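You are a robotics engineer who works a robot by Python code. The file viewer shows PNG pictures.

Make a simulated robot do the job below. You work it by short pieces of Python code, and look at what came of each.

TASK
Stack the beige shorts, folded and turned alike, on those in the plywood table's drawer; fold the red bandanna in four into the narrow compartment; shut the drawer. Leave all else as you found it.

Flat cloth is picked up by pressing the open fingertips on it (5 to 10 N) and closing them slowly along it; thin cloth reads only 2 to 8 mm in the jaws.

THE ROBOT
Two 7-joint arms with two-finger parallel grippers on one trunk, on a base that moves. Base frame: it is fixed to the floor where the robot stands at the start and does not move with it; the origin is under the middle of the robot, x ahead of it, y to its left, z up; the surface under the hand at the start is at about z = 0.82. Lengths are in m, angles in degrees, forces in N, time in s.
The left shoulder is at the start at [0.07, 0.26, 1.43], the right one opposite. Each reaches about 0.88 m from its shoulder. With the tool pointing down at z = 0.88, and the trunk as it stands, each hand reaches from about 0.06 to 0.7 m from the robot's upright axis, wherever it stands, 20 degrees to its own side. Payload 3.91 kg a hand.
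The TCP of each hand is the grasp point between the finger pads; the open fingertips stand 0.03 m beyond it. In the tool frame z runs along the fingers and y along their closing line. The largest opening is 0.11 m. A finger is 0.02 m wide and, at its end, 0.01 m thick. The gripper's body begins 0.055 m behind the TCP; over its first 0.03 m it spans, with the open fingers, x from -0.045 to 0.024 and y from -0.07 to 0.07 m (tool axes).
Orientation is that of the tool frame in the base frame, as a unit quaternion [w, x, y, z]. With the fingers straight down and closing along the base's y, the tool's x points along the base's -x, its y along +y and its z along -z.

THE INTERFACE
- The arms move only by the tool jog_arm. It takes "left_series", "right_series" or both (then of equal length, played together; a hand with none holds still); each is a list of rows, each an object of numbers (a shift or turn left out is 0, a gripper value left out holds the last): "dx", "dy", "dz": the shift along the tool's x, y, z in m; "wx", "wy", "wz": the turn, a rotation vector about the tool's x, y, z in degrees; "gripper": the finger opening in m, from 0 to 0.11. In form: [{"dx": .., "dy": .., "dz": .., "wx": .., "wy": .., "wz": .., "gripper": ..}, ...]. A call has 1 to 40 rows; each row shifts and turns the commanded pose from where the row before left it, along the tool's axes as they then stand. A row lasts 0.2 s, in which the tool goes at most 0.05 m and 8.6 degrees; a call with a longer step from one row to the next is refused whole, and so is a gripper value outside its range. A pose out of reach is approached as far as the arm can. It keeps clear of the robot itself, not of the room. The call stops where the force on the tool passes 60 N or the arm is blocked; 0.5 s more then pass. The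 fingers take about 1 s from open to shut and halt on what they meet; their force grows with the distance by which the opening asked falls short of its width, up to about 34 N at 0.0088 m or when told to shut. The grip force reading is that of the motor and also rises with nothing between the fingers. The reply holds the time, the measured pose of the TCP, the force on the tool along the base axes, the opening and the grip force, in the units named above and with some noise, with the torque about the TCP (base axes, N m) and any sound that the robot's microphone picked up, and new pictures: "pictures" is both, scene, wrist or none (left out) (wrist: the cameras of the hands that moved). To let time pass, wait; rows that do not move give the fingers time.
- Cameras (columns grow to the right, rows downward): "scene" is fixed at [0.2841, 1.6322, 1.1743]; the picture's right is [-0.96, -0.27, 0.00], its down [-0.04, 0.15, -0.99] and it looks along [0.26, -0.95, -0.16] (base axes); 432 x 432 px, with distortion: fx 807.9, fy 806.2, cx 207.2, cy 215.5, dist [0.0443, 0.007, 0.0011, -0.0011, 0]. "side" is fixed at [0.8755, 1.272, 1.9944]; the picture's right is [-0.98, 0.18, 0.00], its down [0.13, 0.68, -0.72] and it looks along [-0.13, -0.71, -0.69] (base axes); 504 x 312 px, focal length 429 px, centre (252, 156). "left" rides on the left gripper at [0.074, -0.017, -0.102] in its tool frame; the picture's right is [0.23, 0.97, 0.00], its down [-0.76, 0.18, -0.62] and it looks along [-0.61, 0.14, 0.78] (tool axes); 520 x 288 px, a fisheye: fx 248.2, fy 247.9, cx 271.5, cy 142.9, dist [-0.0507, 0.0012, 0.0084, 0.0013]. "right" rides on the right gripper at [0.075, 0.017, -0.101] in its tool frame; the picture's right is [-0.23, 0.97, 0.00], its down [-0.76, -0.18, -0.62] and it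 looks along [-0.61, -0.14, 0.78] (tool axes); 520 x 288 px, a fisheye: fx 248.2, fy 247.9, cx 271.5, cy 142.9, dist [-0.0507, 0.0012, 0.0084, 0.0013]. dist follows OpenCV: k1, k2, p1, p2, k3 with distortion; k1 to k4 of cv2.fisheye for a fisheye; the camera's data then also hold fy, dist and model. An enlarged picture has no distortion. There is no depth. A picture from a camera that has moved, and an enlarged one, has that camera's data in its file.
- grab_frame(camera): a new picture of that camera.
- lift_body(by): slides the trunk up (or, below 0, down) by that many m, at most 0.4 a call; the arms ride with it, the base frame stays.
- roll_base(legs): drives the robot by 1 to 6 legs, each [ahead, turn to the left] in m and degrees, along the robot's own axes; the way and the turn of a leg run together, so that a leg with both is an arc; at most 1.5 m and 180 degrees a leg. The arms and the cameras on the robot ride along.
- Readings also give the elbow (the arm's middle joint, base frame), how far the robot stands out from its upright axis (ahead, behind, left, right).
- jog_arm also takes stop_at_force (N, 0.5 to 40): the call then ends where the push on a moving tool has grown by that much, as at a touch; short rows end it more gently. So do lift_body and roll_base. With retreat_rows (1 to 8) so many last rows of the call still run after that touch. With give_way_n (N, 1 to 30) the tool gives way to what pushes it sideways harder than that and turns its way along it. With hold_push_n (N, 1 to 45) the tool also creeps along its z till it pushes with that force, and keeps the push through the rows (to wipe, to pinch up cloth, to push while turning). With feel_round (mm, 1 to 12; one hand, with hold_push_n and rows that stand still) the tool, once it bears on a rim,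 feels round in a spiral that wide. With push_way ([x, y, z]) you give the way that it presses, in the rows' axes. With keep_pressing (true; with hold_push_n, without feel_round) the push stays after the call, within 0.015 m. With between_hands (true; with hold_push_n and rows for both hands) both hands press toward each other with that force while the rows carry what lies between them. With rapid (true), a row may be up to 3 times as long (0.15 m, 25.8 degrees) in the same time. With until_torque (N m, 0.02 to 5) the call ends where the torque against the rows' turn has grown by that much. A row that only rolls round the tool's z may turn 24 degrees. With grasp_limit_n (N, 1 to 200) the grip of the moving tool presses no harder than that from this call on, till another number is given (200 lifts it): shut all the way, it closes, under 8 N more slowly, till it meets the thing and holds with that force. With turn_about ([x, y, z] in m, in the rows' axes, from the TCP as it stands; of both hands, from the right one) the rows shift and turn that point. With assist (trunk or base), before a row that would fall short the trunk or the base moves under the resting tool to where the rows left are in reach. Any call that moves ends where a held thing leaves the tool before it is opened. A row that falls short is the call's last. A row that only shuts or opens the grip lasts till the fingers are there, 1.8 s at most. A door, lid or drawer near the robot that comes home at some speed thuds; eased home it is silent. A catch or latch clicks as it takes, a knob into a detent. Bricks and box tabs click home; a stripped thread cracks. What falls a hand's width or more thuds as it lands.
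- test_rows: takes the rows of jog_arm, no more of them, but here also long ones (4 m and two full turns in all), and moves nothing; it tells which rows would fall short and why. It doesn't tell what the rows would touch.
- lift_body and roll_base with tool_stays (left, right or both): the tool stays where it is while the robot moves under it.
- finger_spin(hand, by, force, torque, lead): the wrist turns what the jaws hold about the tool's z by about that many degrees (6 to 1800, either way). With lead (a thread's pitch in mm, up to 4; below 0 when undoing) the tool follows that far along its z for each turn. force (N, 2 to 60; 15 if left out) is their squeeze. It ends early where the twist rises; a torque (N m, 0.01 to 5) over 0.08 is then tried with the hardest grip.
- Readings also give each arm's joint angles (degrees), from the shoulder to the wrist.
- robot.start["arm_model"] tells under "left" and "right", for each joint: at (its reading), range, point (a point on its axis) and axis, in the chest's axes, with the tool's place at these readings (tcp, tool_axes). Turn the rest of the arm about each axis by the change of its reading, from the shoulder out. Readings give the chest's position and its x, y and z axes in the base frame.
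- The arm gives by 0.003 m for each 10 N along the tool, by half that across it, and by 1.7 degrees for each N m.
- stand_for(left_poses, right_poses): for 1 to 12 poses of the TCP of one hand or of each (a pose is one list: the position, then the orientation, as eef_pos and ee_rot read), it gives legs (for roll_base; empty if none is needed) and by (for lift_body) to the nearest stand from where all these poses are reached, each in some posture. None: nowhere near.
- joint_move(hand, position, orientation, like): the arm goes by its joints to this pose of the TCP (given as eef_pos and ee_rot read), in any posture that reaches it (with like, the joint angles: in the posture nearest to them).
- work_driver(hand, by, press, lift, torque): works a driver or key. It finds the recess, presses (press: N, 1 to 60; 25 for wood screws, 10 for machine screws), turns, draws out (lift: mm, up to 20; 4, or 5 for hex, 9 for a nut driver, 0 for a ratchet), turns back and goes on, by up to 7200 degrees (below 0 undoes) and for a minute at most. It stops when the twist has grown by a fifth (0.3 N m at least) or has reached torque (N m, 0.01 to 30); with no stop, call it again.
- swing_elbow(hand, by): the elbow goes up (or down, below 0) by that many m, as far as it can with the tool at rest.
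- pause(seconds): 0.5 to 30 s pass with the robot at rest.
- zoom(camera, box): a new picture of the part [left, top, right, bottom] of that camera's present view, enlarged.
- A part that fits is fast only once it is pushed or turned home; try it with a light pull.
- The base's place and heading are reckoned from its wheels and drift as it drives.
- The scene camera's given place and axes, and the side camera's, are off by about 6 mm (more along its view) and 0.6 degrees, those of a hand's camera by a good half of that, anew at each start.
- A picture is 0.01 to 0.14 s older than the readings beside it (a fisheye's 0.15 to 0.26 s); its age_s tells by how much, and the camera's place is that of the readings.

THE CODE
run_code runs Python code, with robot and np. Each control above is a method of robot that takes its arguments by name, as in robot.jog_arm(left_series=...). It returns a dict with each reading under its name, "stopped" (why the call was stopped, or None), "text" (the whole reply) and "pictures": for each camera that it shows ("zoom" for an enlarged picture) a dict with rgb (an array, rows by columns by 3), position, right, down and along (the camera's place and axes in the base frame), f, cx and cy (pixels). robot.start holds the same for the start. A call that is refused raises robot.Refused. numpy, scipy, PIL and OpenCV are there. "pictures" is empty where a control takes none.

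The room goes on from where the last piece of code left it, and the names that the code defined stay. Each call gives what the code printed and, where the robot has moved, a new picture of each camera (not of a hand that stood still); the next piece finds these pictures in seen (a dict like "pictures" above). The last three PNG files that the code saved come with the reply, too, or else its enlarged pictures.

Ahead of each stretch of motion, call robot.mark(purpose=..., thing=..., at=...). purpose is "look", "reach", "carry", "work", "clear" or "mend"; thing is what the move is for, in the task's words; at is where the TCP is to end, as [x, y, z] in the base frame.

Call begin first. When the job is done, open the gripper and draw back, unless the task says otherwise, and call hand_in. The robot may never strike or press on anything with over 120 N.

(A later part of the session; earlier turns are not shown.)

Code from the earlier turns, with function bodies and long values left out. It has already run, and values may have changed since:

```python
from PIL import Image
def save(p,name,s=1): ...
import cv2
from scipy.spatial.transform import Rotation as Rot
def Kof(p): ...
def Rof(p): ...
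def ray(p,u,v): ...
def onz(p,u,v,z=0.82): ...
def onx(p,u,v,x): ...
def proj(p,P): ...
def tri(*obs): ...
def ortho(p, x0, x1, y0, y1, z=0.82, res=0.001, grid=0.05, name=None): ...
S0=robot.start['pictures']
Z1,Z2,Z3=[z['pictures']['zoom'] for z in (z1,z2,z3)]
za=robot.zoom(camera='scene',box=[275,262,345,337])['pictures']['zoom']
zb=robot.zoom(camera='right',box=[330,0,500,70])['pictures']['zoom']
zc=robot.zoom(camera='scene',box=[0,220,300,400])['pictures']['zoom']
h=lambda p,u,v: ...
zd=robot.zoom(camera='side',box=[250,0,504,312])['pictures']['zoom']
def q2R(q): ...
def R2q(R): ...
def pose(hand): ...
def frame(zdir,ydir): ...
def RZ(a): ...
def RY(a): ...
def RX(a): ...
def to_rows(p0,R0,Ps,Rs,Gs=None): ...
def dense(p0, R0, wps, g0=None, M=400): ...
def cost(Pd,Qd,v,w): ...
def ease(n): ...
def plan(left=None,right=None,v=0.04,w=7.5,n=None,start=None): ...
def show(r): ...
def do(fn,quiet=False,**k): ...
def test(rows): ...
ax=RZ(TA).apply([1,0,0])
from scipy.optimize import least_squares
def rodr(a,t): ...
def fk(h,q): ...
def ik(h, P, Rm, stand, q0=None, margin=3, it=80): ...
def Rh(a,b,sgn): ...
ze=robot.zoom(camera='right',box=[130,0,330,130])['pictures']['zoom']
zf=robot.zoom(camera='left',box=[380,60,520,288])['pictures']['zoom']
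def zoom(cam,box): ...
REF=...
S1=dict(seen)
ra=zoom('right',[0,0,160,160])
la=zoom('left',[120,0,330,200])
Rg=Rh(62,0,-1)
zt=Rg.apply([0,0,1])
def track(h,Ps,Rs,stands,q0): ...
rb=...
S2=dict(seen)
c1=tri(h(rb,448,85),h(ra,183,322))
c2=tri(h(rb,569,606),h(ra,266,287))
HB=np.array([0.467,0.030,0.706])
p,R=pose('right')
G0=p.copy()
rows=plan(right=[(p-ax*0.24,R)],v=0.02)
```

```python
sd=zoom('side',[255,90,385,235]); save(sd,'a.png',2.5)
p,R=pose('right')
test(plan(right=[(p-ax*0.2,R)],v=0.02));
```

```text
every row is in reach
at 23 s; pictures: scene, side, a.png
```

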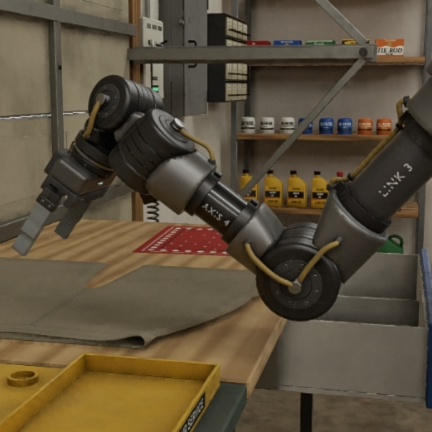

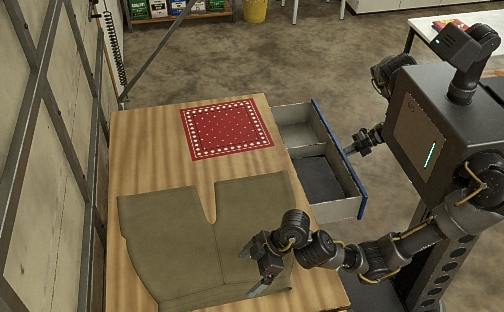

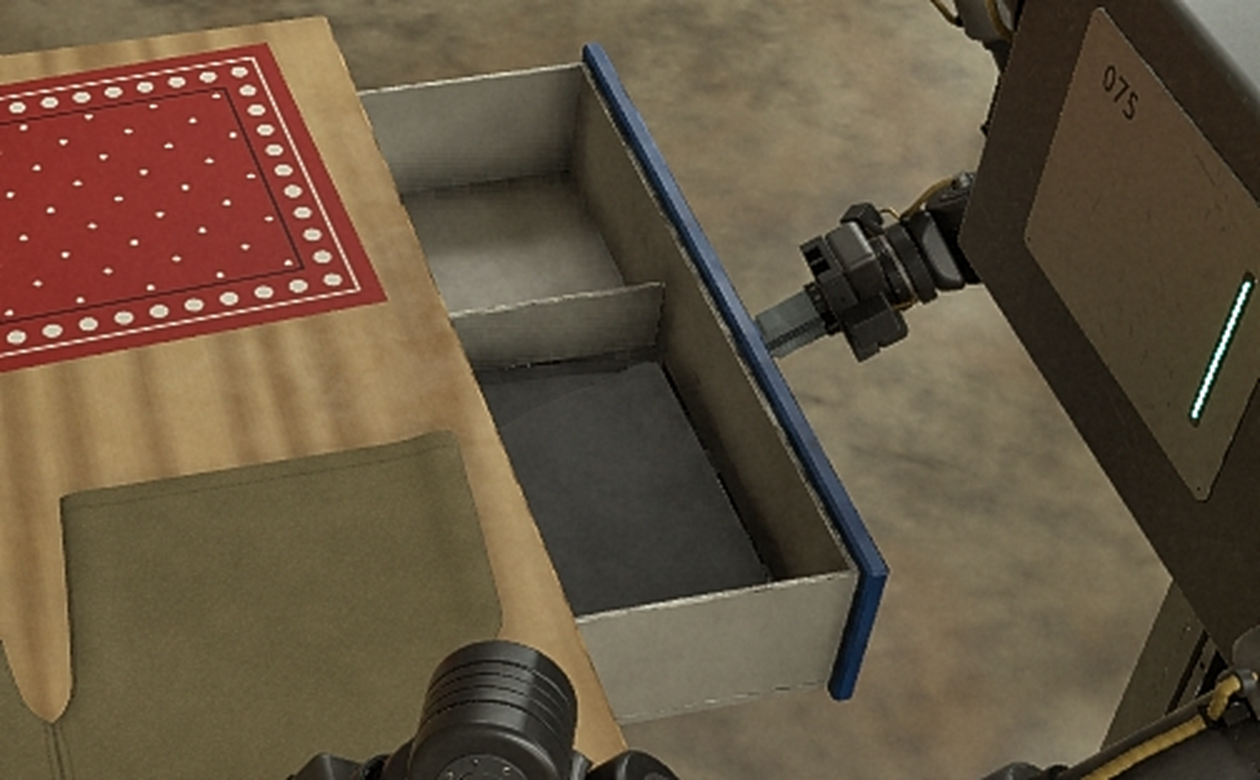

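```python
robot.mark(purpose='work',thing='drawer',at=list(p-ax*0.17))
rows=plan(right=[(p-ax*0.17,R)],v=0.02)
r=do('jog_arm',stop_at_force=12,**rows)
print('travel',(G0-pose('right')[0])@ax)
sd=zoom('side',[275,110,400,220]); save(sd,'a.png',2.5)
```

```text
t 29.6 stopped stopped in row 9 (right hand): the force on the tool changed by as much as was asked; the commanded pose now lies on the row's line, as far along as the tool got | base [0.1146, 0.4726, 1.2] chest z 1.2396
  left [0.761, 0.6796, 0.9841] [0.299, 0.0, 0.954, 0.0] F [0.5, 0.2, -0.2] gap 0.11 gf 0.0 elb [0.421, 0.696, 0.947] q [34.4, -7.1, 3.4, 101.1, -32.5, -102.1, 27.6]
  right [0.0769, 0.0155, 0.7119] [-0.373, 0.616, -0.594, 0.358] F [2.3, 0.8, 0.1] gap 0.0096 gf 34.2 elb [-0.057, -0.005, 1.057] q [-57.8, 38.4, -49.5, 68.0, 79.4, 30.0, -24.5]
  > right joints allow a turn about the tool's z of: [200.0, -150.0]
  > stopped in row 9 (right hand): the force on the tool changed by as much as was asked; the commanded pose now lies on the row's line, as far along as the tool got
travel 0.3800642089550281
at 30 s; pictures: scene, right, side, a.png
```

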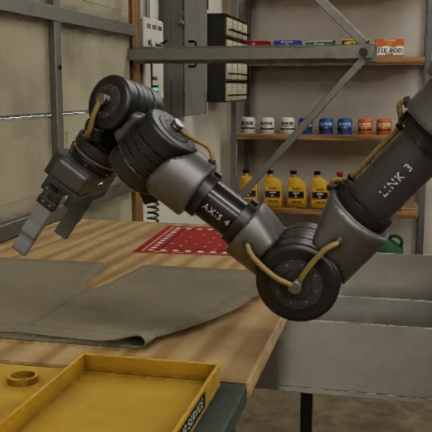

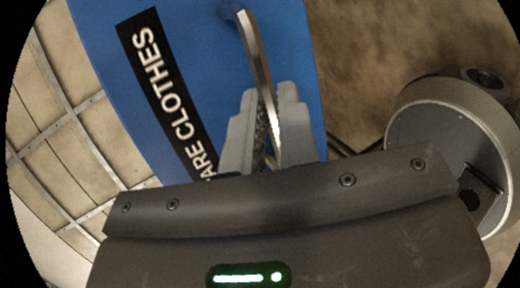

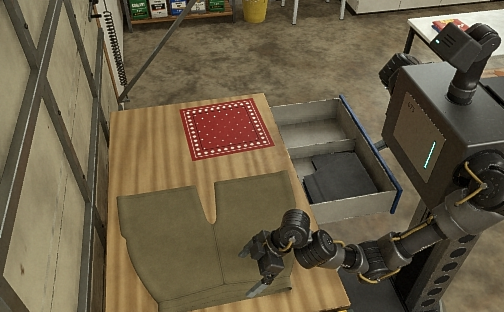

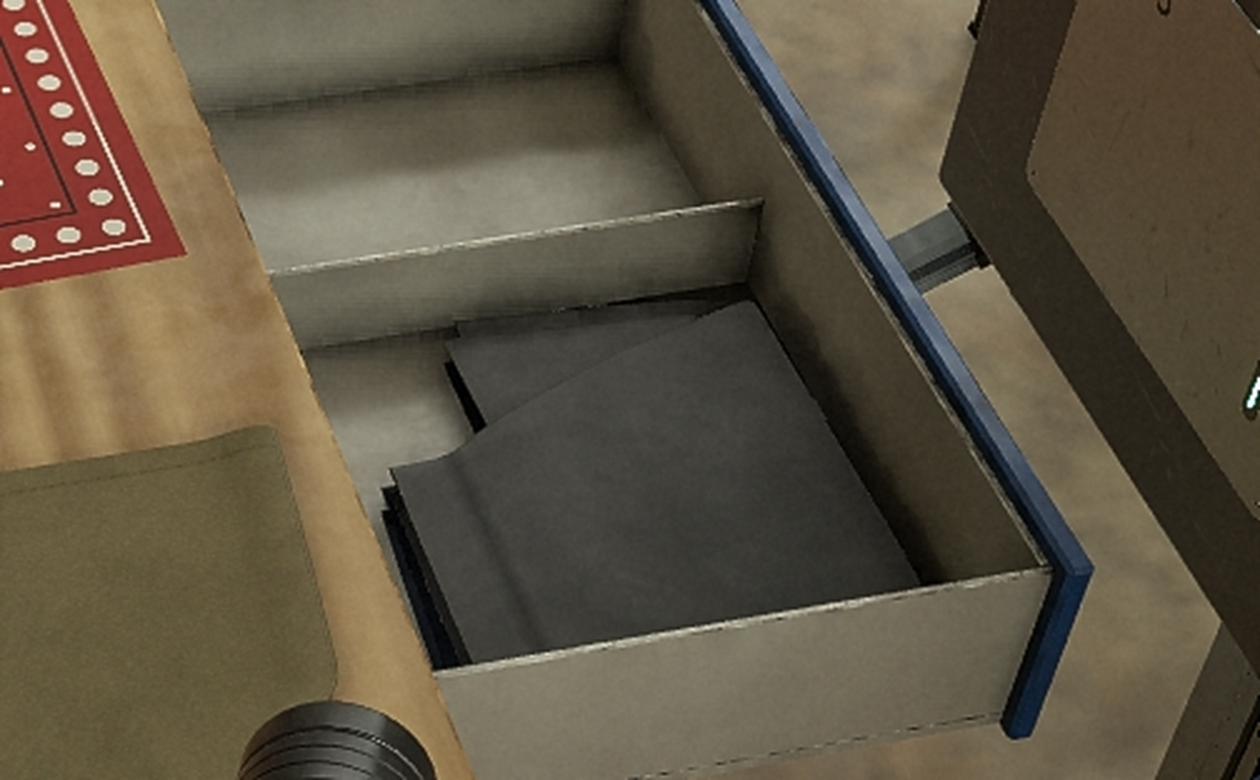

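```python
DRAW_OUT=pose('right')
sm=zoom('side',[298,145,384,207]); sw=zoom('side',[265,85,415,235])
def gam(p,g=0.55): 
    q=dict(p); q['rgb']=(255*(np.asarray(p['rgb'])/255.)**g).astype(np.uint8); return q
save(gam(sm),'a.png',2.5)
ortho(gam(sm),0.1,0.55,-0.1,0.35,z=0.69,res=0.0005,name='b.png')
save(gam(sw,0.8),'c.png',2.5)
sc=zoom('scene',[250,240,432,420])
```

```text
at 30 s; pictures: a.png, b.png, c.png
```

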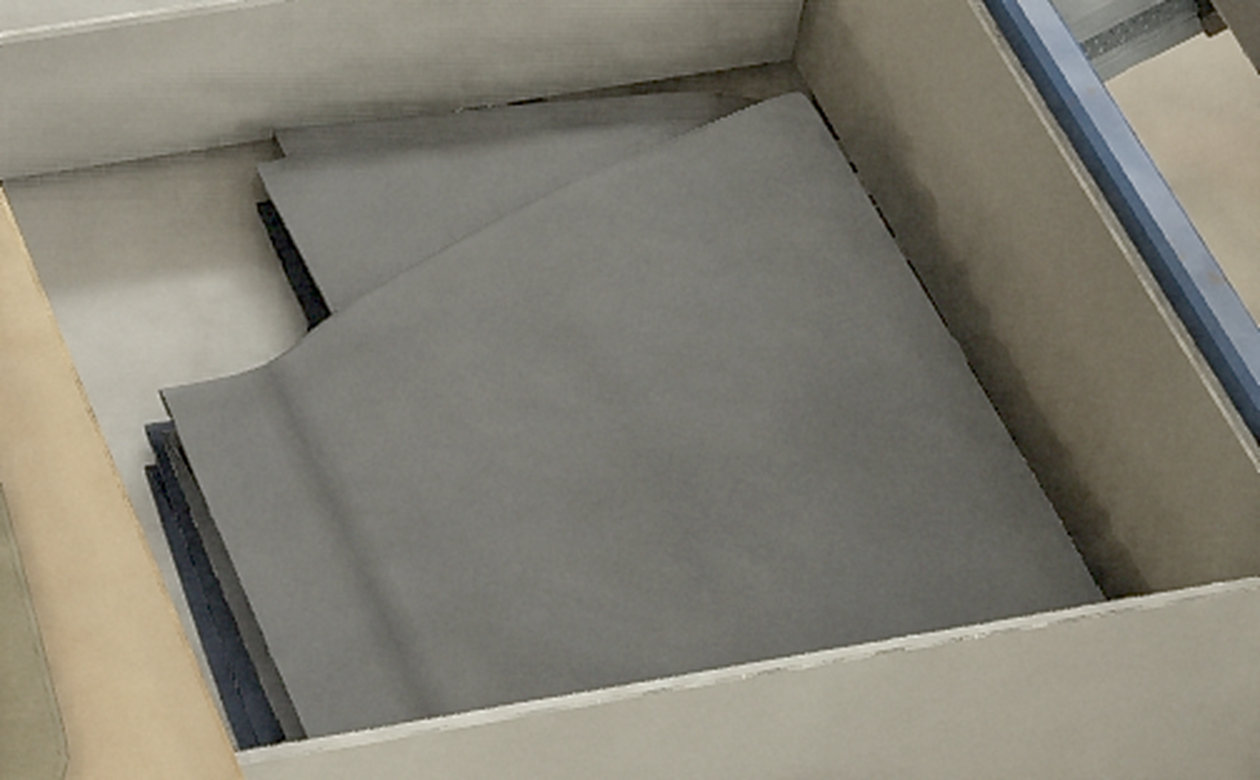

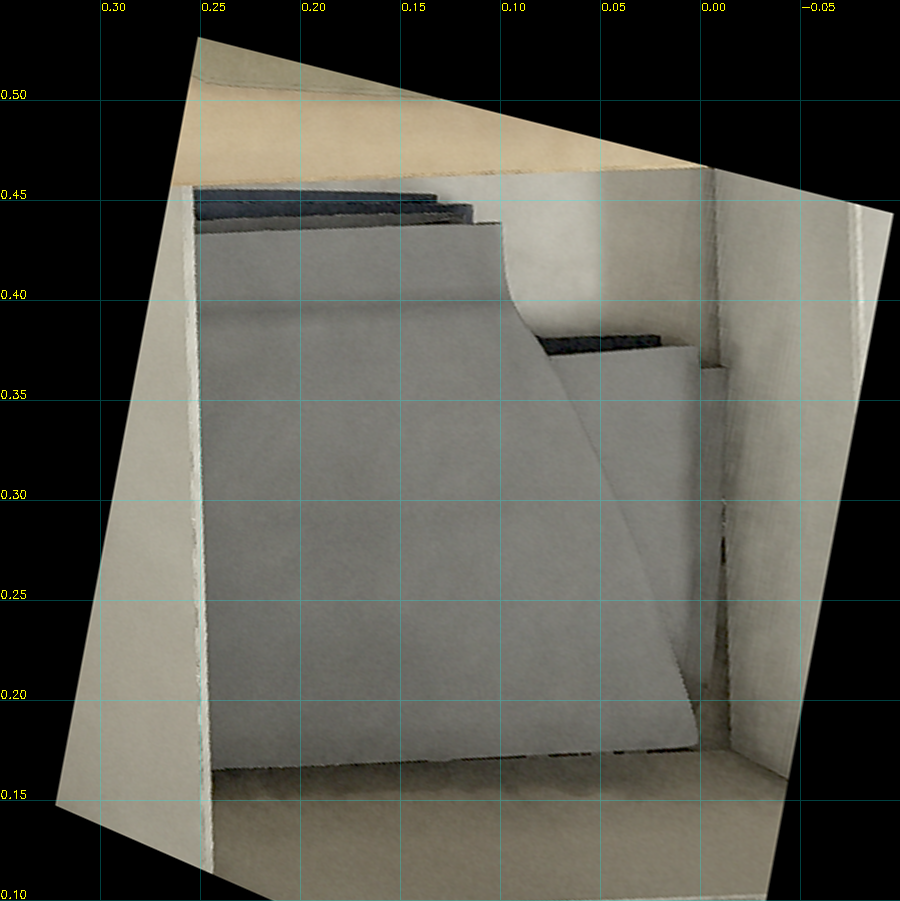

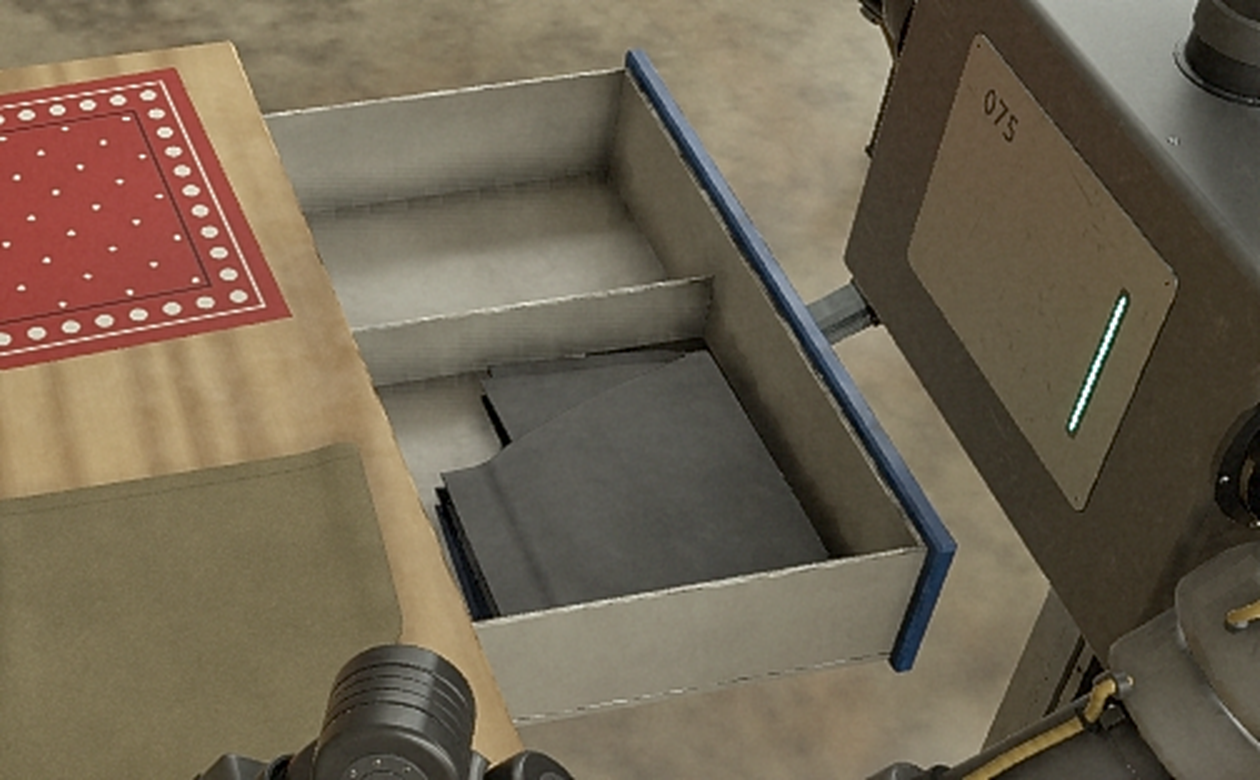

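```python
k=2.5
for n,uv,z in (('panel top left',(950,545),0.797),('panel top right',(632,52),0.797),('leftwall top front',(920,548),0.785),('leftwall top back',(478,620),0.785),('rightwall top front',(625,70),0.785),('rightwall bottom front',(610,172),0.66),('divider top front',(712,277),0.74),('divider bottom front',(706,338),0.66),('divider bottom back',(378,388),0.66),('panel bottom left',(910,668),0.655)):
    print(n,onz(sw,uv[0]/k,uv[1]/k,z))
save(sc,'a.png',2)
save(gam(zoom('side',[360,215,470,312]),0.6),'b.png',2)
ortho(REF['sideC'],0.45,0.8,0.4,0.78,res=0.0005,name='c.png');
```

```text
panel top left [0.1352 0.3309 0.797 ]
panel top right [ 0.1631 -0.2805  0.797 ]
leftwall top front [0.1503 0.3202 0.785 ]
leftwall top back [0.4826 0.3267 0.785 ]
rightwall top front [ 0.1713 -0.2708  0.785 ]
rightwall bottom front [ 0.1654 -0.2778  0.66  ]
divider top front [ 0.1684 -0.0341  0.74  ]
divider bottom front [ 0.1569 -0.0419  0.66  ]
divider bottom back [ 0.4546 -0.0336  0.66  ]
panel bottom left [0.1307 0.3305 0.655 ]
at 30 s; pictures: a.png, b.png, c.png
```

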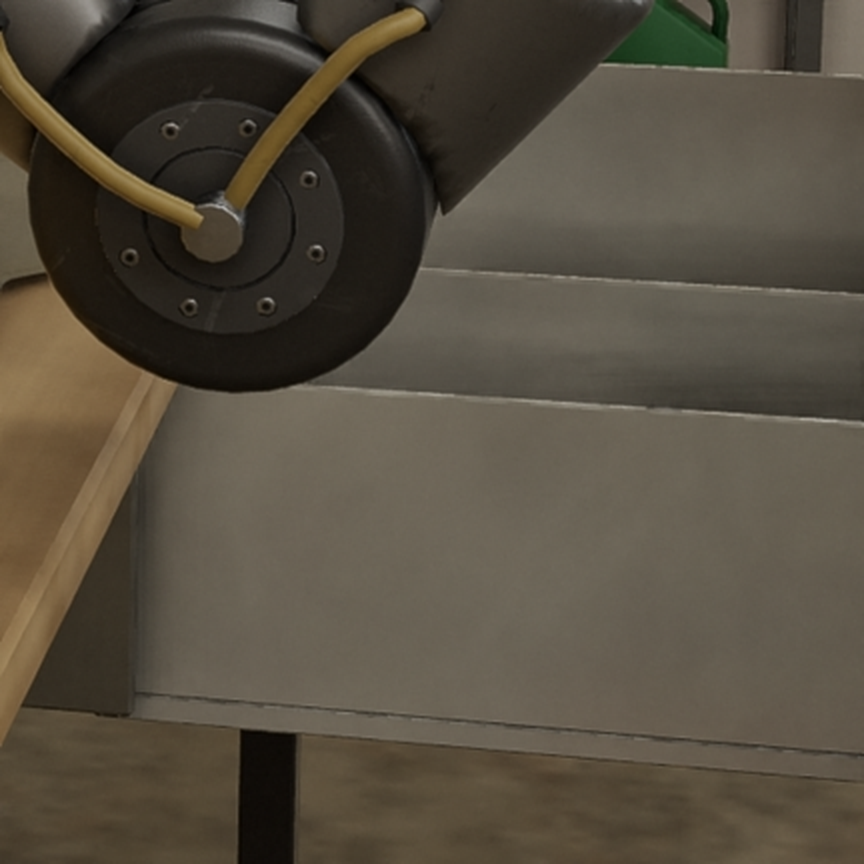

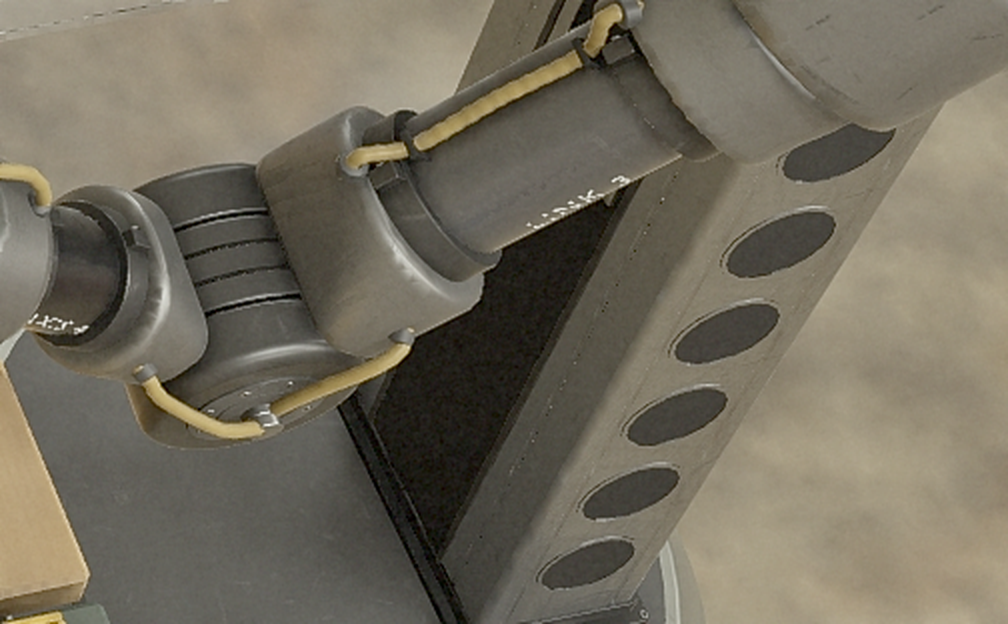

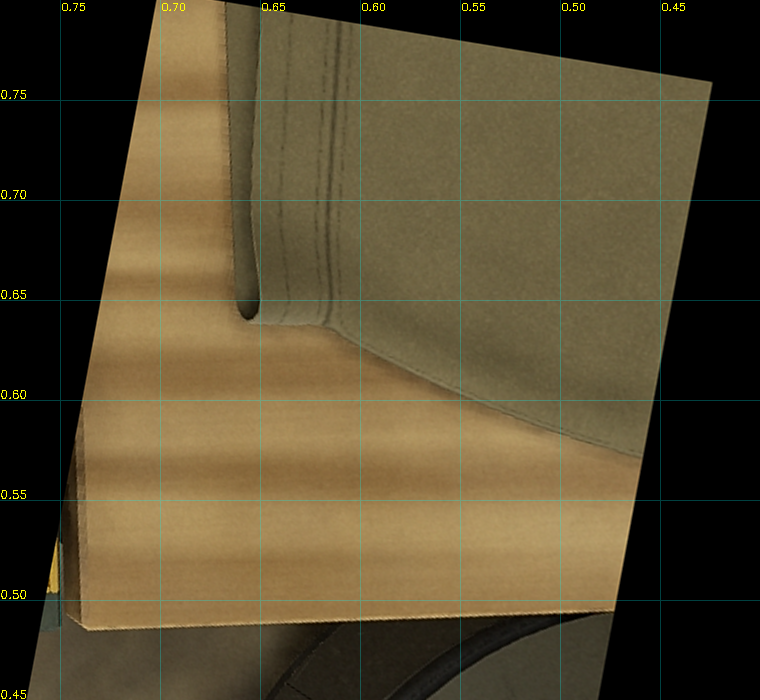

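```python
for z in (0.22,0.26,0.30):
    print(z,onz(zd,785/2,447/2,z),onz(zd,750/2,385/2,z),onz(zd,830/2,440/2,z))
rc=zoom('right',[380,60,520,260]); save(gam(rc,0.6),'a.png',2)
```

```text
0.22 [-0.0773  0.0847  0.22  ] [-0.0702 -0.1306  0.22  ] [-0.2008  0.0848  0.22  ]
0.26 [-0.0559  0.1114  0.26  ] [-0.0489 -0.099   0.26  ] [-0.1766  0.1116  0.26  ]
0.3 [-0.0344  0.1382  0.3   ] [-0.0276 -0.0674  0.3   ] [-0.1523  0.1384  0.3   ]
at 30 s; pictures: a.png
```

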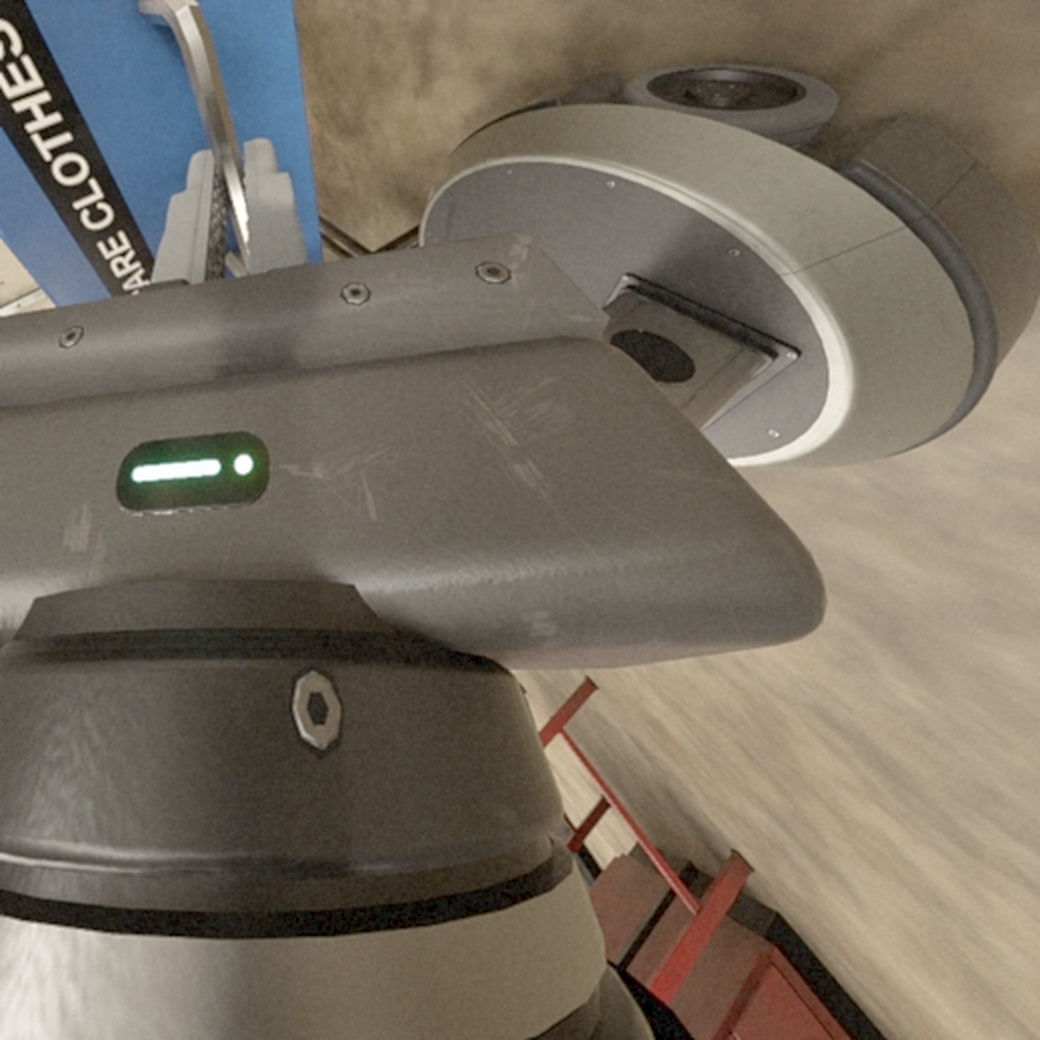

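```python
from scipy import ndimage as ndi
def blobs(p,x0=0.5,x1=0.95,y0=-0.34,y1=0.1,res=0.0005):
    im=ortho(p,x0,x1,y0,y1,res=res,grid=0).astype(float)
    g=im[...,1]/(im[...,0]+1); red=(g<0.5)&(im[...,0]>50)
    red=ndi.binary_opening(red,iterations=1)
    lab,n=ndi.label(~red); out=[]
    for i,s in enumerate(ndi.find_objects(lab)):
        m=lab[s]==i+1; a=m.sum()*res*res*1e6
        hh,ww=m.shape
        if 90<a<330 and 0.6<hh/ww<1.6 and m.mean()>0.6 and im[s][m].mean()>110:
            r_,c_=ndi.center_of_mass(m); out.append([x1-(r_+s[0].start)*res,y1-(c_+s[1].start)*res,0.82])
    return np.array(out)
views={'side':(REF['sideB'],'side',0),'r0a':(zb,'right',0),'r0b':(ze,'right',0),'r0':(S0['right'],'right',0),'l0':(REF['leftA'],'left',0),'l0f':(S0['left'],'left',0),'r1':(ra,'right',1),'r1f':(S1['right'],'right',1),'scene':(zc,'scene',0)}
BL={k:blobs(v[0]) for k,v in views.items()}
print({k:len(v) for k,v in BL.items()})
print(BL['side'][:,:2].round(3).tolist())
def crop(p,c,r=40,s=6):
    u,v=int(round(c[0])),int(round(c[1])); im=np.pad(np.asarray(p['rgb']),((r,r),(r,r),(0,0)))[v:v+2*r,u:u+2*r]
    im=cv2.resize((255*(im/255.)**0.7).astype(np.uint8),None,fx=s,fy=s,interpolation=cv2.INTER_CUBIC)
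    cv2.putText(im,'%d,%d'%(u-r,v-r),(2,14),0,0.5,(255,255,0),1); return im
def tips(r,hand):
    p=np.array(r[hand+'_eef_pos']); R=q2R(r[hand+'_ee_rot']); g=r[hand+'_finger_gap']/2
    return np.array([p+R.apply([x,s*g,0.03]) for s in (-1,1) for x in (0.01,-0.01)])
tiles=[]
for hand in ('left','right'):
    uv=proj(S0[hand],tips(robot.start,hand)); print(hand,uv.round(1).tolist())
    for j in (0,2):
        c=uv[j:j+2].mean(0); im=crop(S0[hand],c,25,10)
        for q_ in uv[j:j+2]: cv2.circle(im,(int((q_[0]-round(c[0])+25.5)*10),int((q_[1]-round(c[1])+25.5)*10)),3,(255,0,0),-1)
        tiles.append(im)
Image.fromarray(np.vstack([np.hstack(tiles[:2]),np.hstack(tiles[2:])])).save('a.png')
```

```text
{'side': 40, 'r0a': 0, 'r0b': 6, 'r0': 9, 'l0': 20, 'l0f': 16, 'r1': 15, 'r1f': 13, 'scene': 0}
[[0.882, -0.246], [0.879, -0.219], [0.877, -0.192], [0.874, -0.165], [0.872, -0.138], [0.869, -0.111], [0.867, -0.084], [0.865, -0.057], [0.862, -0.03], [0.86, -0.003], [0.857, 0.024], [0.854, -0.248], [0.83, 0.022], [0.827, -0.251], [0.803, 0.02], [0.8, -0.253], [0.776, 0.018], [0.773, -0.255], [0.749, 0.016], [0.746, -0.257], [0.722, 0.013], [0.72, -0.259], [0.695, 0.011], [0.693, -0.261], [0.668, 0.009], [0.665, -0.263], [0.641, 0.007], [0.639, -0.265], [0.615, 0.005], [0.612, -0.267], [0.609, -0.24], [0.607, -0.214], [0.604, -0.186], [0.602, -0.159], [0.6, -0.133], [0.597, -0.106], [0.595, -0.078], [0.592, -0.051], [0.59, -0.025], [0.587, 0.002]]
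left [[185.3, 75.4], [183.7, 103.8], [358.7, 111.1], [347.2, 135.2]]
right [[183.6, 113.8], [195.2, 137.6], [356.1, 78.2], [357.7, 106.4]]
at 30 s; pictures: a.png
```

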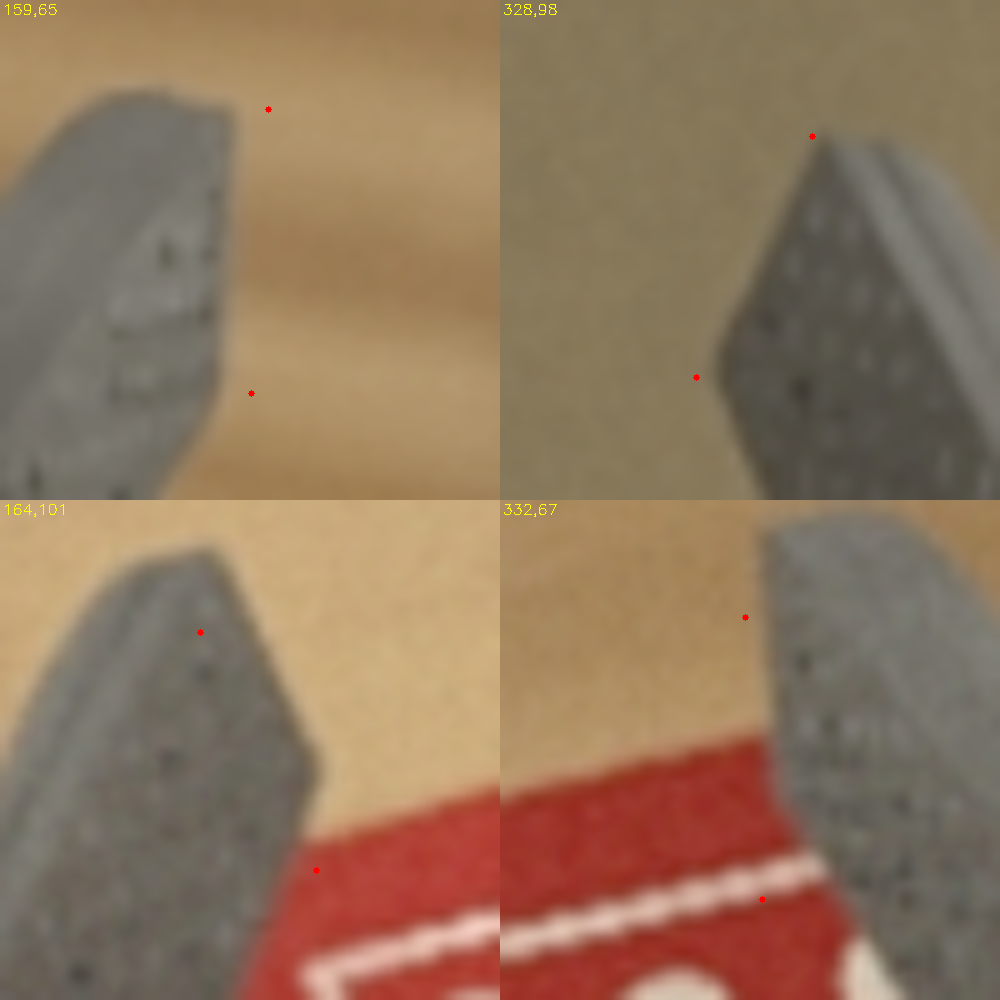

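```python
def mk(p,dR,dt):
    q=dict(p); M=Rof(p); U,_,Vt=np.linalg.svd(M); M=U@Vt
    q['position']=np.array(p['position'])+M.T@dt
    M2=(M.T@Rot.from_rotvec(dR).as_matrix()).T
    q['right'],q['down'],q['along']=M2; return q
def toW(p,d):  # odometry frame -> world, d=(dx,dy,dth) about the point (0.115,0.47)
    q=dict(p); R=RZ(np.degrees(d[2])); c=np.array([0.115,0.47,0])
    q['position']=R.apply(np.array(p['position'])-c)+c+[d[0],d[1],0]
    for k_ in ('right','down','along'): q[k_]=R.apply(np.array(p[k_],float))
    return q
CI={'left':0,'right':1,'side':2,'scene':3}
def bgrid(b,ij): 
    ij=np.array(ij,float); return np.c_[(RZ(np.degrees(b[2])).apply(np.c_[ij*b[3],np.zeros(len(ij))]))[:,:2]+b[:2],np.full(len(ij),b[4])]
IJ=np.array([(i,j) for i in range(-5,6) for j in range(-5,6) if max(abs(i),abs(j))==5])
b0=np.array([0.7345,-0.1215,np.radians(5),0.027,0.821])
off={'side':(0,0),'r0b':(-0.015,0),'r0':(-0.015,0),'l0':(-0.005,-0.003),'l0f':(-0.005,-0.003),'r1':(-0.013,0.018),'r1f':(-0.013,0.018)}
OBS=[]
for k_,o in off.items():
    p,cam,stn=views[k_]; Gd=bgrid(b0,IJ)
    for P in BL[k_]:
        if k_ in('r1','r1f') and P[1]<-0.1: continue
        d=np.linalg.norm(Gd[:,:2]+o-P[:2],axis=1); j=d.argmin()
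        if d[j]<0.0115: OBS.append((p,cam,stn,('g',IJ[j]),proj(p,P)[0],0.8*max(1,p['f']/600)))
F0={'F1':[0.84,0.605,0.825],'F2':[0.485,0.735,0.82],'F3':[0.845,0.38,0.825],'H1':[0.47,-0.035,0.707],'H2':[0.467,0.08,0.707],'F6':[0.52,-0.33,0.82]}
for p,cam,stn,f,uv,s in [(Z1,'side',0,'F1',(281,254),2),(la,'left',1,'F1',(209,373),2),(REF['sideC'],'side',0,'F2',(427,287),3),(zf,'left',0,'F2',(466,56.5),1.5),(zc,'scene',0,'F2',(355,349),2),
   (Z1,'side',0,'F3',(258,132),2),(S1['left'],'left',1,'F3',(62,121),1.5),(zc,'scene',0,'F3',(126,212),3),(zc,'scene',0,'F1',(45,265),3),
   (za,'scene',0,'H1',(324,259),5),(zb,'right',0,'H1',(64.5,384),1.5),(REF['leftA'],'left',0,'H1',(272,221),2),(ra,'right',1,'H1',(91.5,161),1.5),(rb,'right',1,'H1',(224,42.5),4),
   (za,'scene',0,'H2',(301,343),5),(zb,'right',0,'H2',(197,346),1.5),(REF['leftA'],'left',0,'H2',(383,250),2),(ra,'right',1,'H2',(133,143.5),1.5),(rb,'right',1,'H2',(284.5,303),3),
   (Z2,'side',0,'F6',(341,41),3),(ze,'right',0,'F6',(76,387),3),(Z3,'scene',0,'F6',(267,21),2)]:
    OBS.append((p,cam,stn,('f',f),np.array(uv,float),s))
for p,cam,stn,ij,uv in [(zc,'scene',0,(-1,1),(420,168.5)),(zc,'scene',0,(1,1),(190.5,159.5)),(zc,'scene',0,(1,-1),(240.5,121.5)),(zb,'right',0,(-1,1),(203,479)),(ra,'right',1,(-1,1),(93.5,203.5)),(REF['leftA'],'left',0,(-1,1),(287,321)),(Z2,'side',0,(-1,1),(376,206)),(Z2,'side',0,(1,1),(118,253)),(Z2,'side',0,(1,-1),(78,93)),(Z2,'side',0,(-1,-1),(307,55))]:
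    OBS.append((p,cam,stn,('g',np.array(ij)*6.25),np.array(uv,float),1.2))
TO={'left':[(182.0,75.2),(180.5,103.0),(359.8,110.8),(349.0,134.0)],'right':[(185.0,105.3),(195.8,127.5),(357.5,69.2),(359.0,96.0)]}
for hd in TO:
    rr=dict(robot.start); rr[hd+'_finger_gap']=0.112
    for P,uv in zip(tips(rr,hd),TO[hd]): OBS.append((S0[hd],hd,0,('p',P),np.array(uv),1.0))
FN=list(F0)
def unpack(x): return x[:24].reshape(4,6),x[24:27],x[27:32],dict(zip(FN,x[32:].reshape(-1,3)))
def resid(x):
    C,d,b,F=unpack(x); out=[]; cache={}
    for p,cam,stn,(t,v),uv,s in OBS:
        if id(p) not in cache:
            q=mk(p,C[CI[cam],:3],C[CI[cam],3:]); cache[id(p)]=toW(q,d) if stn==1 else q
        P=bgrid(b,[v])[0] if t=='g' else (F[v] if t=='f' else v)
        out+=list((proj(cache[id(p)],P)[0]-uv)/s)
    sg=np.array([[0.006]*3+[0.0035]*3]*2+[[0.0105]*3+[0.006,0.006,0.012]]*2)
    return np.r_[out,(C/sg).ravel(),d/[0.02,0.02,0.02],(b[4]-0.821)/0.005,(F['F2'][2]-b[4])/0.002,(F['F6'][2]-b[4])/0.002]
x0=np.r_[np.zeros(27),b0,np.array([F0[f] for f in FN]).ravel()]
sol=least_squares(resid,x0,loss='soft_l1',x_scale=0.005); CAL,DR,BAND,FF=unpack(sol.x)
print(len(OBS),'rms',np.sqrt((sol.fun[:2*len(OBS)]**2).mean())); print(np.degrees(CAL[:,:3]),CAL[:,3:],DR[:2],np.degrees(DR[2]),BAND,np.degrees(BAND[2]),FF,sep='\n')
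print(np.abs(sol.fun[:2*len(OBS)]).reshape(-1,2).max(1)[-40:].round(1))
```

```text
152 rms 0.3239248124803783
[[ 0.1241  0.2321  0.3645]
 [-0.0962  0.0582 -0.1517]
 [ 0.1008  0.2543 -0.283 ]
 [-0.0232  0.0514 -0.0407]]
[[-0.0003  0.0007  0.0011]
 [-0.001   0.0063 -0.0016]
 [ 0.0011  0.0009 -0.0026]
 [ 0.0017  0.0036 -0.0094]]
[ 0.0009 -0.0064]
-0.2701029112111478
[ 0.7257 -0.1232  0.0881  0.0272  0.82  ]
5.048541312319392
{'F1': array([0.8284, 0.6108, 0.8257]), 'F2': array([0.4776, 0.7394, 0.8192]), 'F3': array([0.8379, 0.3858, 0.8283]), 'H1': array([ 0.4712, -0.0345,  0.7053]), 'H2': array([0.4677, 0.08  , 0.7066]), 'F6': array([ 0.515 , -0.3372,  0.8196])}
[0.5 0.2 0.3 1.4 0.5 0.5 0.7 1.  0.1 0.4 0.7 0.3 0.2 0.7 1.  0.8 0.9 0.9
 0.1 0.4 0.3 0.3 0.6 1.1 0.7 0.6 1.  1.5 0.6 0.2 0.8 0.4 0.6 0.4 0.6 0.7
 1.  0.8 0.4 0.9]
at 30 s; pictures: none, as the robot has not moved
```

```python
DRIFT={'d':DR.copy()}
def w2o(P):
    d=DRIFT['d']; c=np.array([0.115,0.47,0]); return RZ(-np.degrees(d[2])).apply(np.array(P,float)-c-[d[0],d[1],0])+c
def o2w(P):
    d=DRIFT['d']; c=np.array([0.115,0.47,0]); return RZ(np.degrees(d[2])).apply(np.array(P,float)-c)+c+[d[0],d[1],0]
def cal(p,cam):
    q=mk(p,CAL[CI[cam],:3],CAL[CI[cam],3:])
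    if cam in('side','scene'):
        q['position']=w2o(q['position']); R=RZ(-np.degrees(DRIFT['d'][2]))
        for k_ in ('right','down','along'): q[k_]=R.apply(q[k_])
    return q
def Z(cam,box): return cal(zoom(cam,box),cam)
c1=cal(Z1,'side')
for n,uv in dict(farhem=(60,75),farin=(223,52),nearin=(260,45),nearhem=(411,21),crotch=(258,132),nearwaist=(420,265),farwaist=(145,300),nnotch=(429,100),fnotch=(71,158),seam=(281,254)).items(): print(n,onz(c1,*uv,0.828))
print('near hem corner',tri((cal(REF['leftB'],'left'),175,53),(mk(zb,CAL[1,:3],CAL[1,3:]),475,408),(mk(za,CAL[3,:3],CAL[3,3:]),77,55)))
ortho(c1,0.45,1.25,0.1,0.78,z=0.826,res=0.0008,name='a.png')
a=ortho(cal(la,'left'),0.58,0.88,0.55,0.78,z=0.828,res=0.0005); b=ortho(cal(S2['left'],'left'),0.8,1.25,0.15,0.78,z=0.828,res=0.00075)
Image.fromarray(np.hstack([a[:600],b[:600]])).save('b.png')
```

```text
farhem [1.1605 0.2132 0.828 ]
farin [0.877 0.208 0.828]
nearin [0.81   0.2024 0.828 ]
nearhem [0.5277 0.1903 0.828 ]
crotch [0.8355 0.3948 0.828 ]
nearwaist [0.6314 0.6727 0.828 ]
farwaist [1.0243 0.6576 0.828 ]
nnotch [0.5418 0.3779 0.828 ]
fnotch [1.1352 0.3944 0.828 ]
seam [0.8273 0.6203 0.828 ]
near hem corner (array([0.5285, 0.1803, 0.827 ]), [0.0005, 0.0002, 0.0004])
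at 30 s; pictures: a.png, b.png
```

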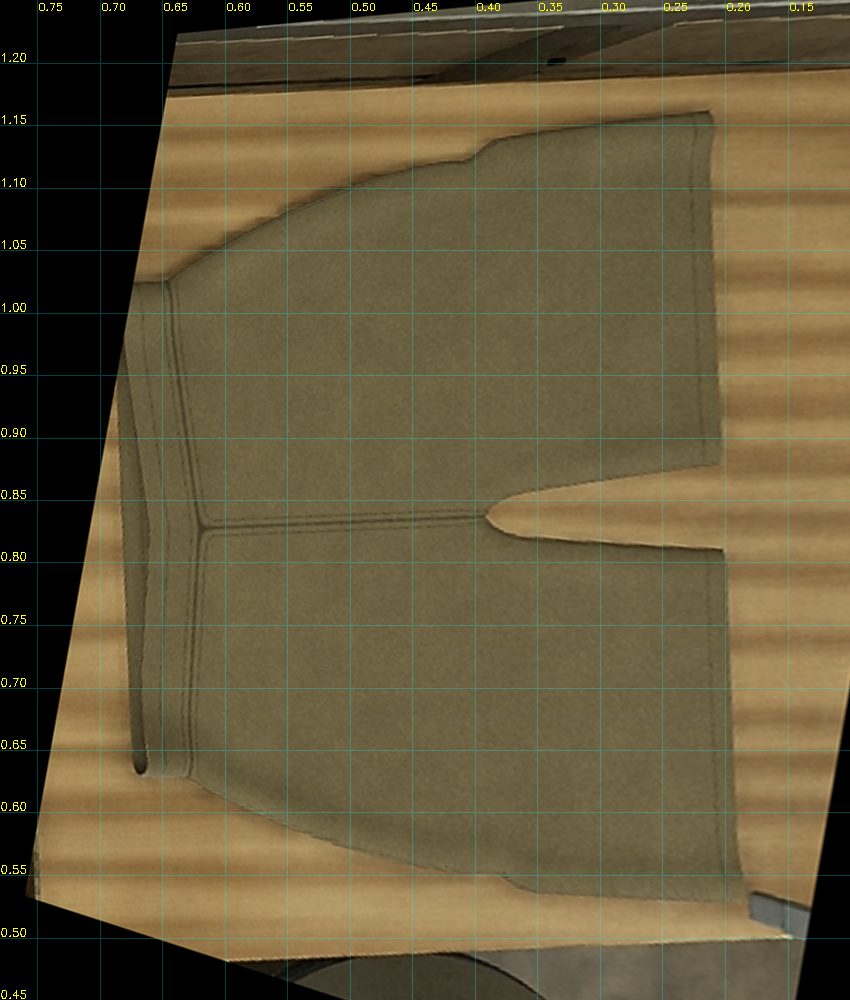

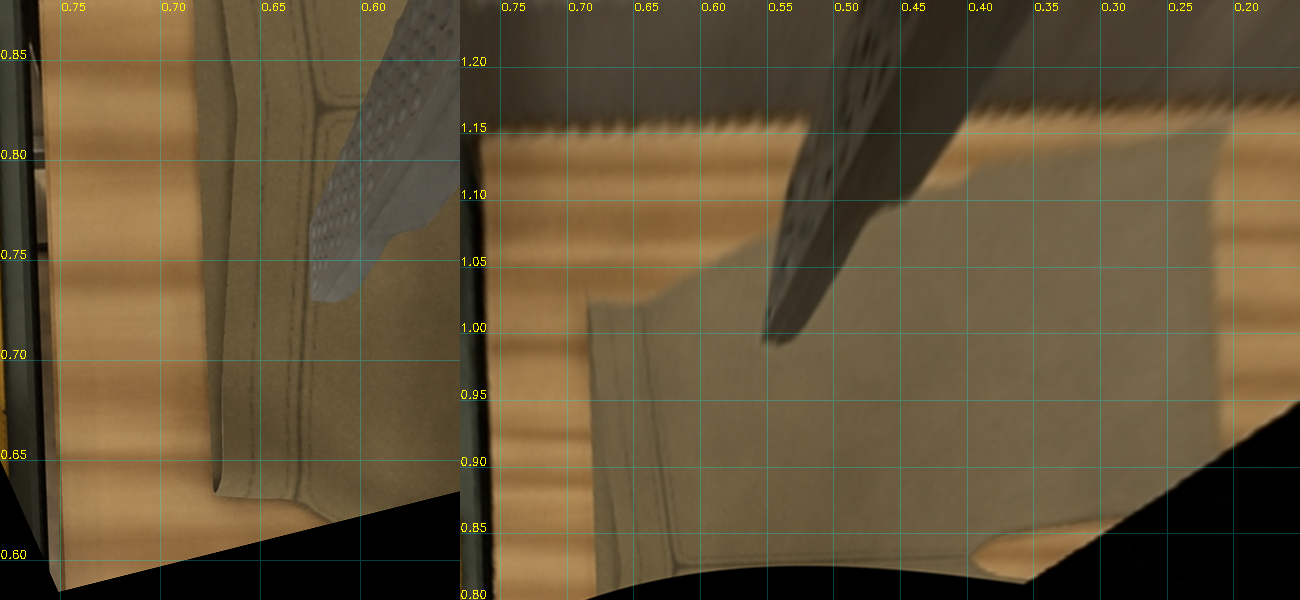

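```python
p,R=pose('right'); zt=R.apply([0,0,1])
robot.mark(purpose='clear',thing='drawer handle',at=list(p-zt*0.04+[0,0,0.07]))
rows=plan(right=[(p-zt*0.04,R),(p-zt*0.04+[0.0,0,0.065],R)],v=0.03)
rows['right_series']=[{'gripper':0.036}]+rows['right_series']
t_=robot.test_rows(**rows)['text']; print(t_)
if 'every row' in t_:
    r=do('jog_arm',**rows)
    robot.mark(purpose='reach',thing='beige shorts',at=[0.54,0.225,0.85])
    r=do('lift_body',by=0.12,tool_stays='left')
    print(pose('right')[0])
    if pose('right')[0][2]>0.9:
        r=do('roll_base',legs=[[0.175,0.5]],tool_stays='left')
```

```text
right hand would fall short: row 4, 5 (row 4: joint 1, 5 at its end (1 is at the shoulder); short by 0.017 m and 0.0 degrees; another posture of the arm reaches the last pose; with assist the robot looks for a place from which the rows are in reach)
at 30 s; pictures: scene, side
```

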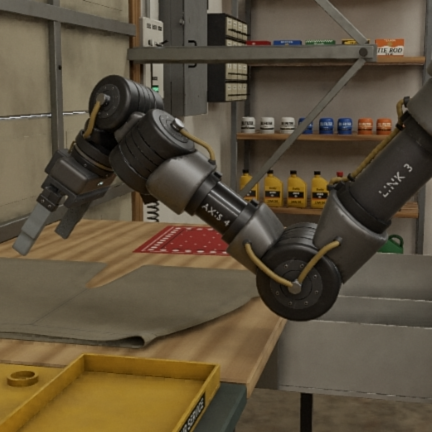

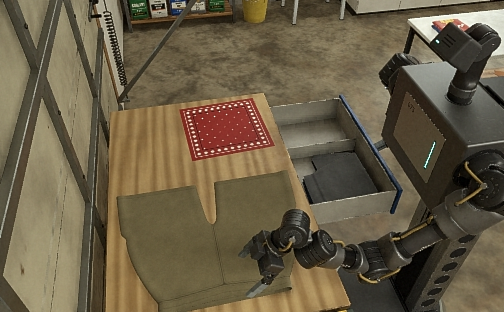

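```python
R2_=Rh(35,0,-1)
rows=plan(right=[(p-zt*0.038,R),(p-zt*0.038+[0.002,0,0.07],R2_)],v=0.03)
rows['right_series']=[{'gripper':0.036}]+rows['right_series']
t_=robot.test_rows(**rows)['text']; print(t_)
if 'every row' in t_:
    robot.mark(purpose='clear',thing='drawer handle',at=list(p-zt*0.038+[0,0,0.07]))
    r=do('jog_arm',**rows)
    robot.mark(purpose='reach',thing='beige shorts',at=[0.54,0.225,0.85])
    r=do('lift_body',by=0.12,tool_stays='left')
    print(pose('right')[0])
    if pose('right')[0][2]>0.9:
        r=do('roll_base',legs=[[0.175,0.5]],tool_stays='left')
```

```text
every row is in reach
t 32.1 stopped None | base [0.1148, 0.4727, 1.2] chest z 1.2391
  left [0.7602, 0.68, 0.9855] [0.299, -0.001, 0.954, 0.0] F [0.0, 0.0, 0.0] gap 0.11 gf 0.0 elb [0.421, 0.695, 0.947] q [34.5, -7.2, 3.5, 101.2, -32.5, -102.3, 27.5]
  right [0.0443, 0.0145, 0.8008] [-0.211, 0.687, -0.663, 0.209] F [-0.2, 0.3, 0.1] gap 0.0356 gf 0.1 elb [0.033, -0.119, 1.157] q [-66.6, 65.3, -72.2, 109.3, 81.3, 2.0, -44.4]
  > right joints allow a turn about the tool's z of: [210.0, -120.0]
t 34.5 stopped None | base [0.1148, 0.4727, 1.2] chest z 1.3585
  left [0.7603, 0.6798, 0.9846] [0.299, -0.001, 0.954, 0.0] F [0.1, 0.1, -0.3] gap 0.11 gf 0.0 elb [0.38, 0.766, 1.036] q [27.0, 4.8, -10.9, 91.8, -28.7, -82.2, 39.1]
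  right [0.0447, 0.0144, 0.9208] [-0.212, 0.687, -0.663, 0.21] F [-0.3, 0.2, -0.1] gap 0.0356 gf 0.1 elb [0.033, -0.119, 1.277] q [-66.6, 65.3, -72.3, 109.4, 81.5, 2.1, -44.3]
[0.0447 0.0144 0.9208]
t 38.5 stopped None | base [0.2931, 0.4789, 1.9] chest z 1.3585
  left [0.7599, 0.6841, 0.9855] [0.3, -0.003, 0.954, 0.001] F [0.3, 0.1, -0.3] gap 0.11 gf 0.0 elb [0.401, 0.745, 0.982] q [2.5, 0.6, -6.4, 125.7, -30.6, -93.9, 35.0]
  right [0.2265, 0.0195, 0.9207] [-0.213, 0.691, -0.658, 0.208] F [-0.1, 0.0, 0.1] gap 0.0356 gf 0.1 elb [0.216, -0.114, 1.276] q [-66.6, 65.2, -72.3, 109.4, 81.4, 2.1, -44.5]
at 38 s; pictures: scene, right, left, side
```

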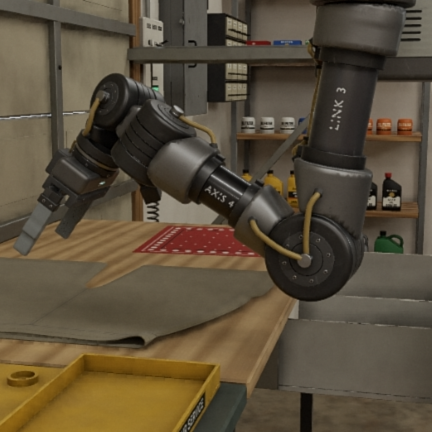

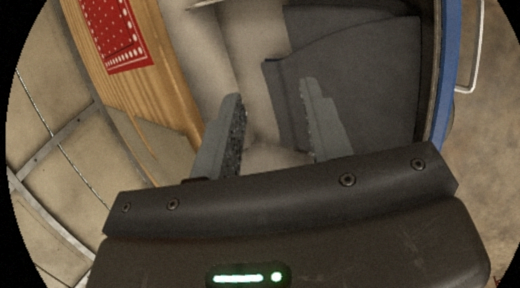

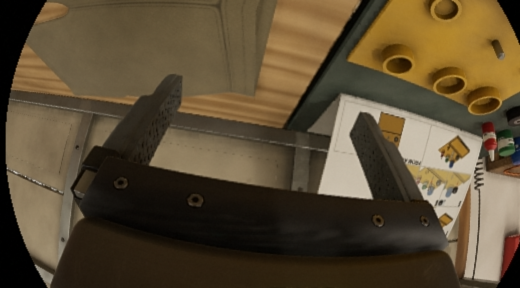

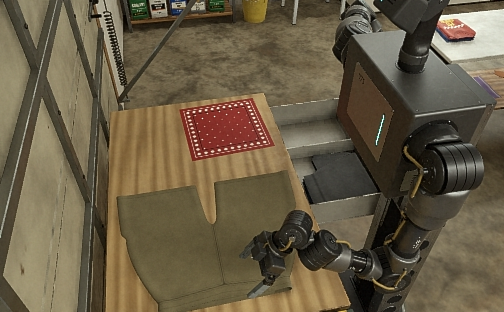

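```python
S3=dict(seen)
rm=zoom('right',[245,0,445,175]); save(gam(rm,0.55),'a.png',2)
rw=zoom('right',[100,0,480,200]); save(gam(rw,0.7),'b.png',2)
a=ortho(cal(S3['left'],'left'),0.8,1.25,0.15,0.78,z=0.828,res=0.00075);b=ortho(cal(S2['left'],'left'),0.8,1.25,0.15,0.78,z=0.828,res=0.00075)
a0=ortho(cal(S3['left'],'left'),0.82,1.1,0.3,0.78,z=0.828,res=0.001,grid=0);b0_=ortho(cal(S2['left'],'left'),0.82,1.1,0.3,0.78,z=0.828,res=0.001,grid=0)
Image.fromarray(np.hstack([a[:600],b[:600]])).save('c.png')
```

```text
at 38 s; pictures: a.png, b.png, c.png
```

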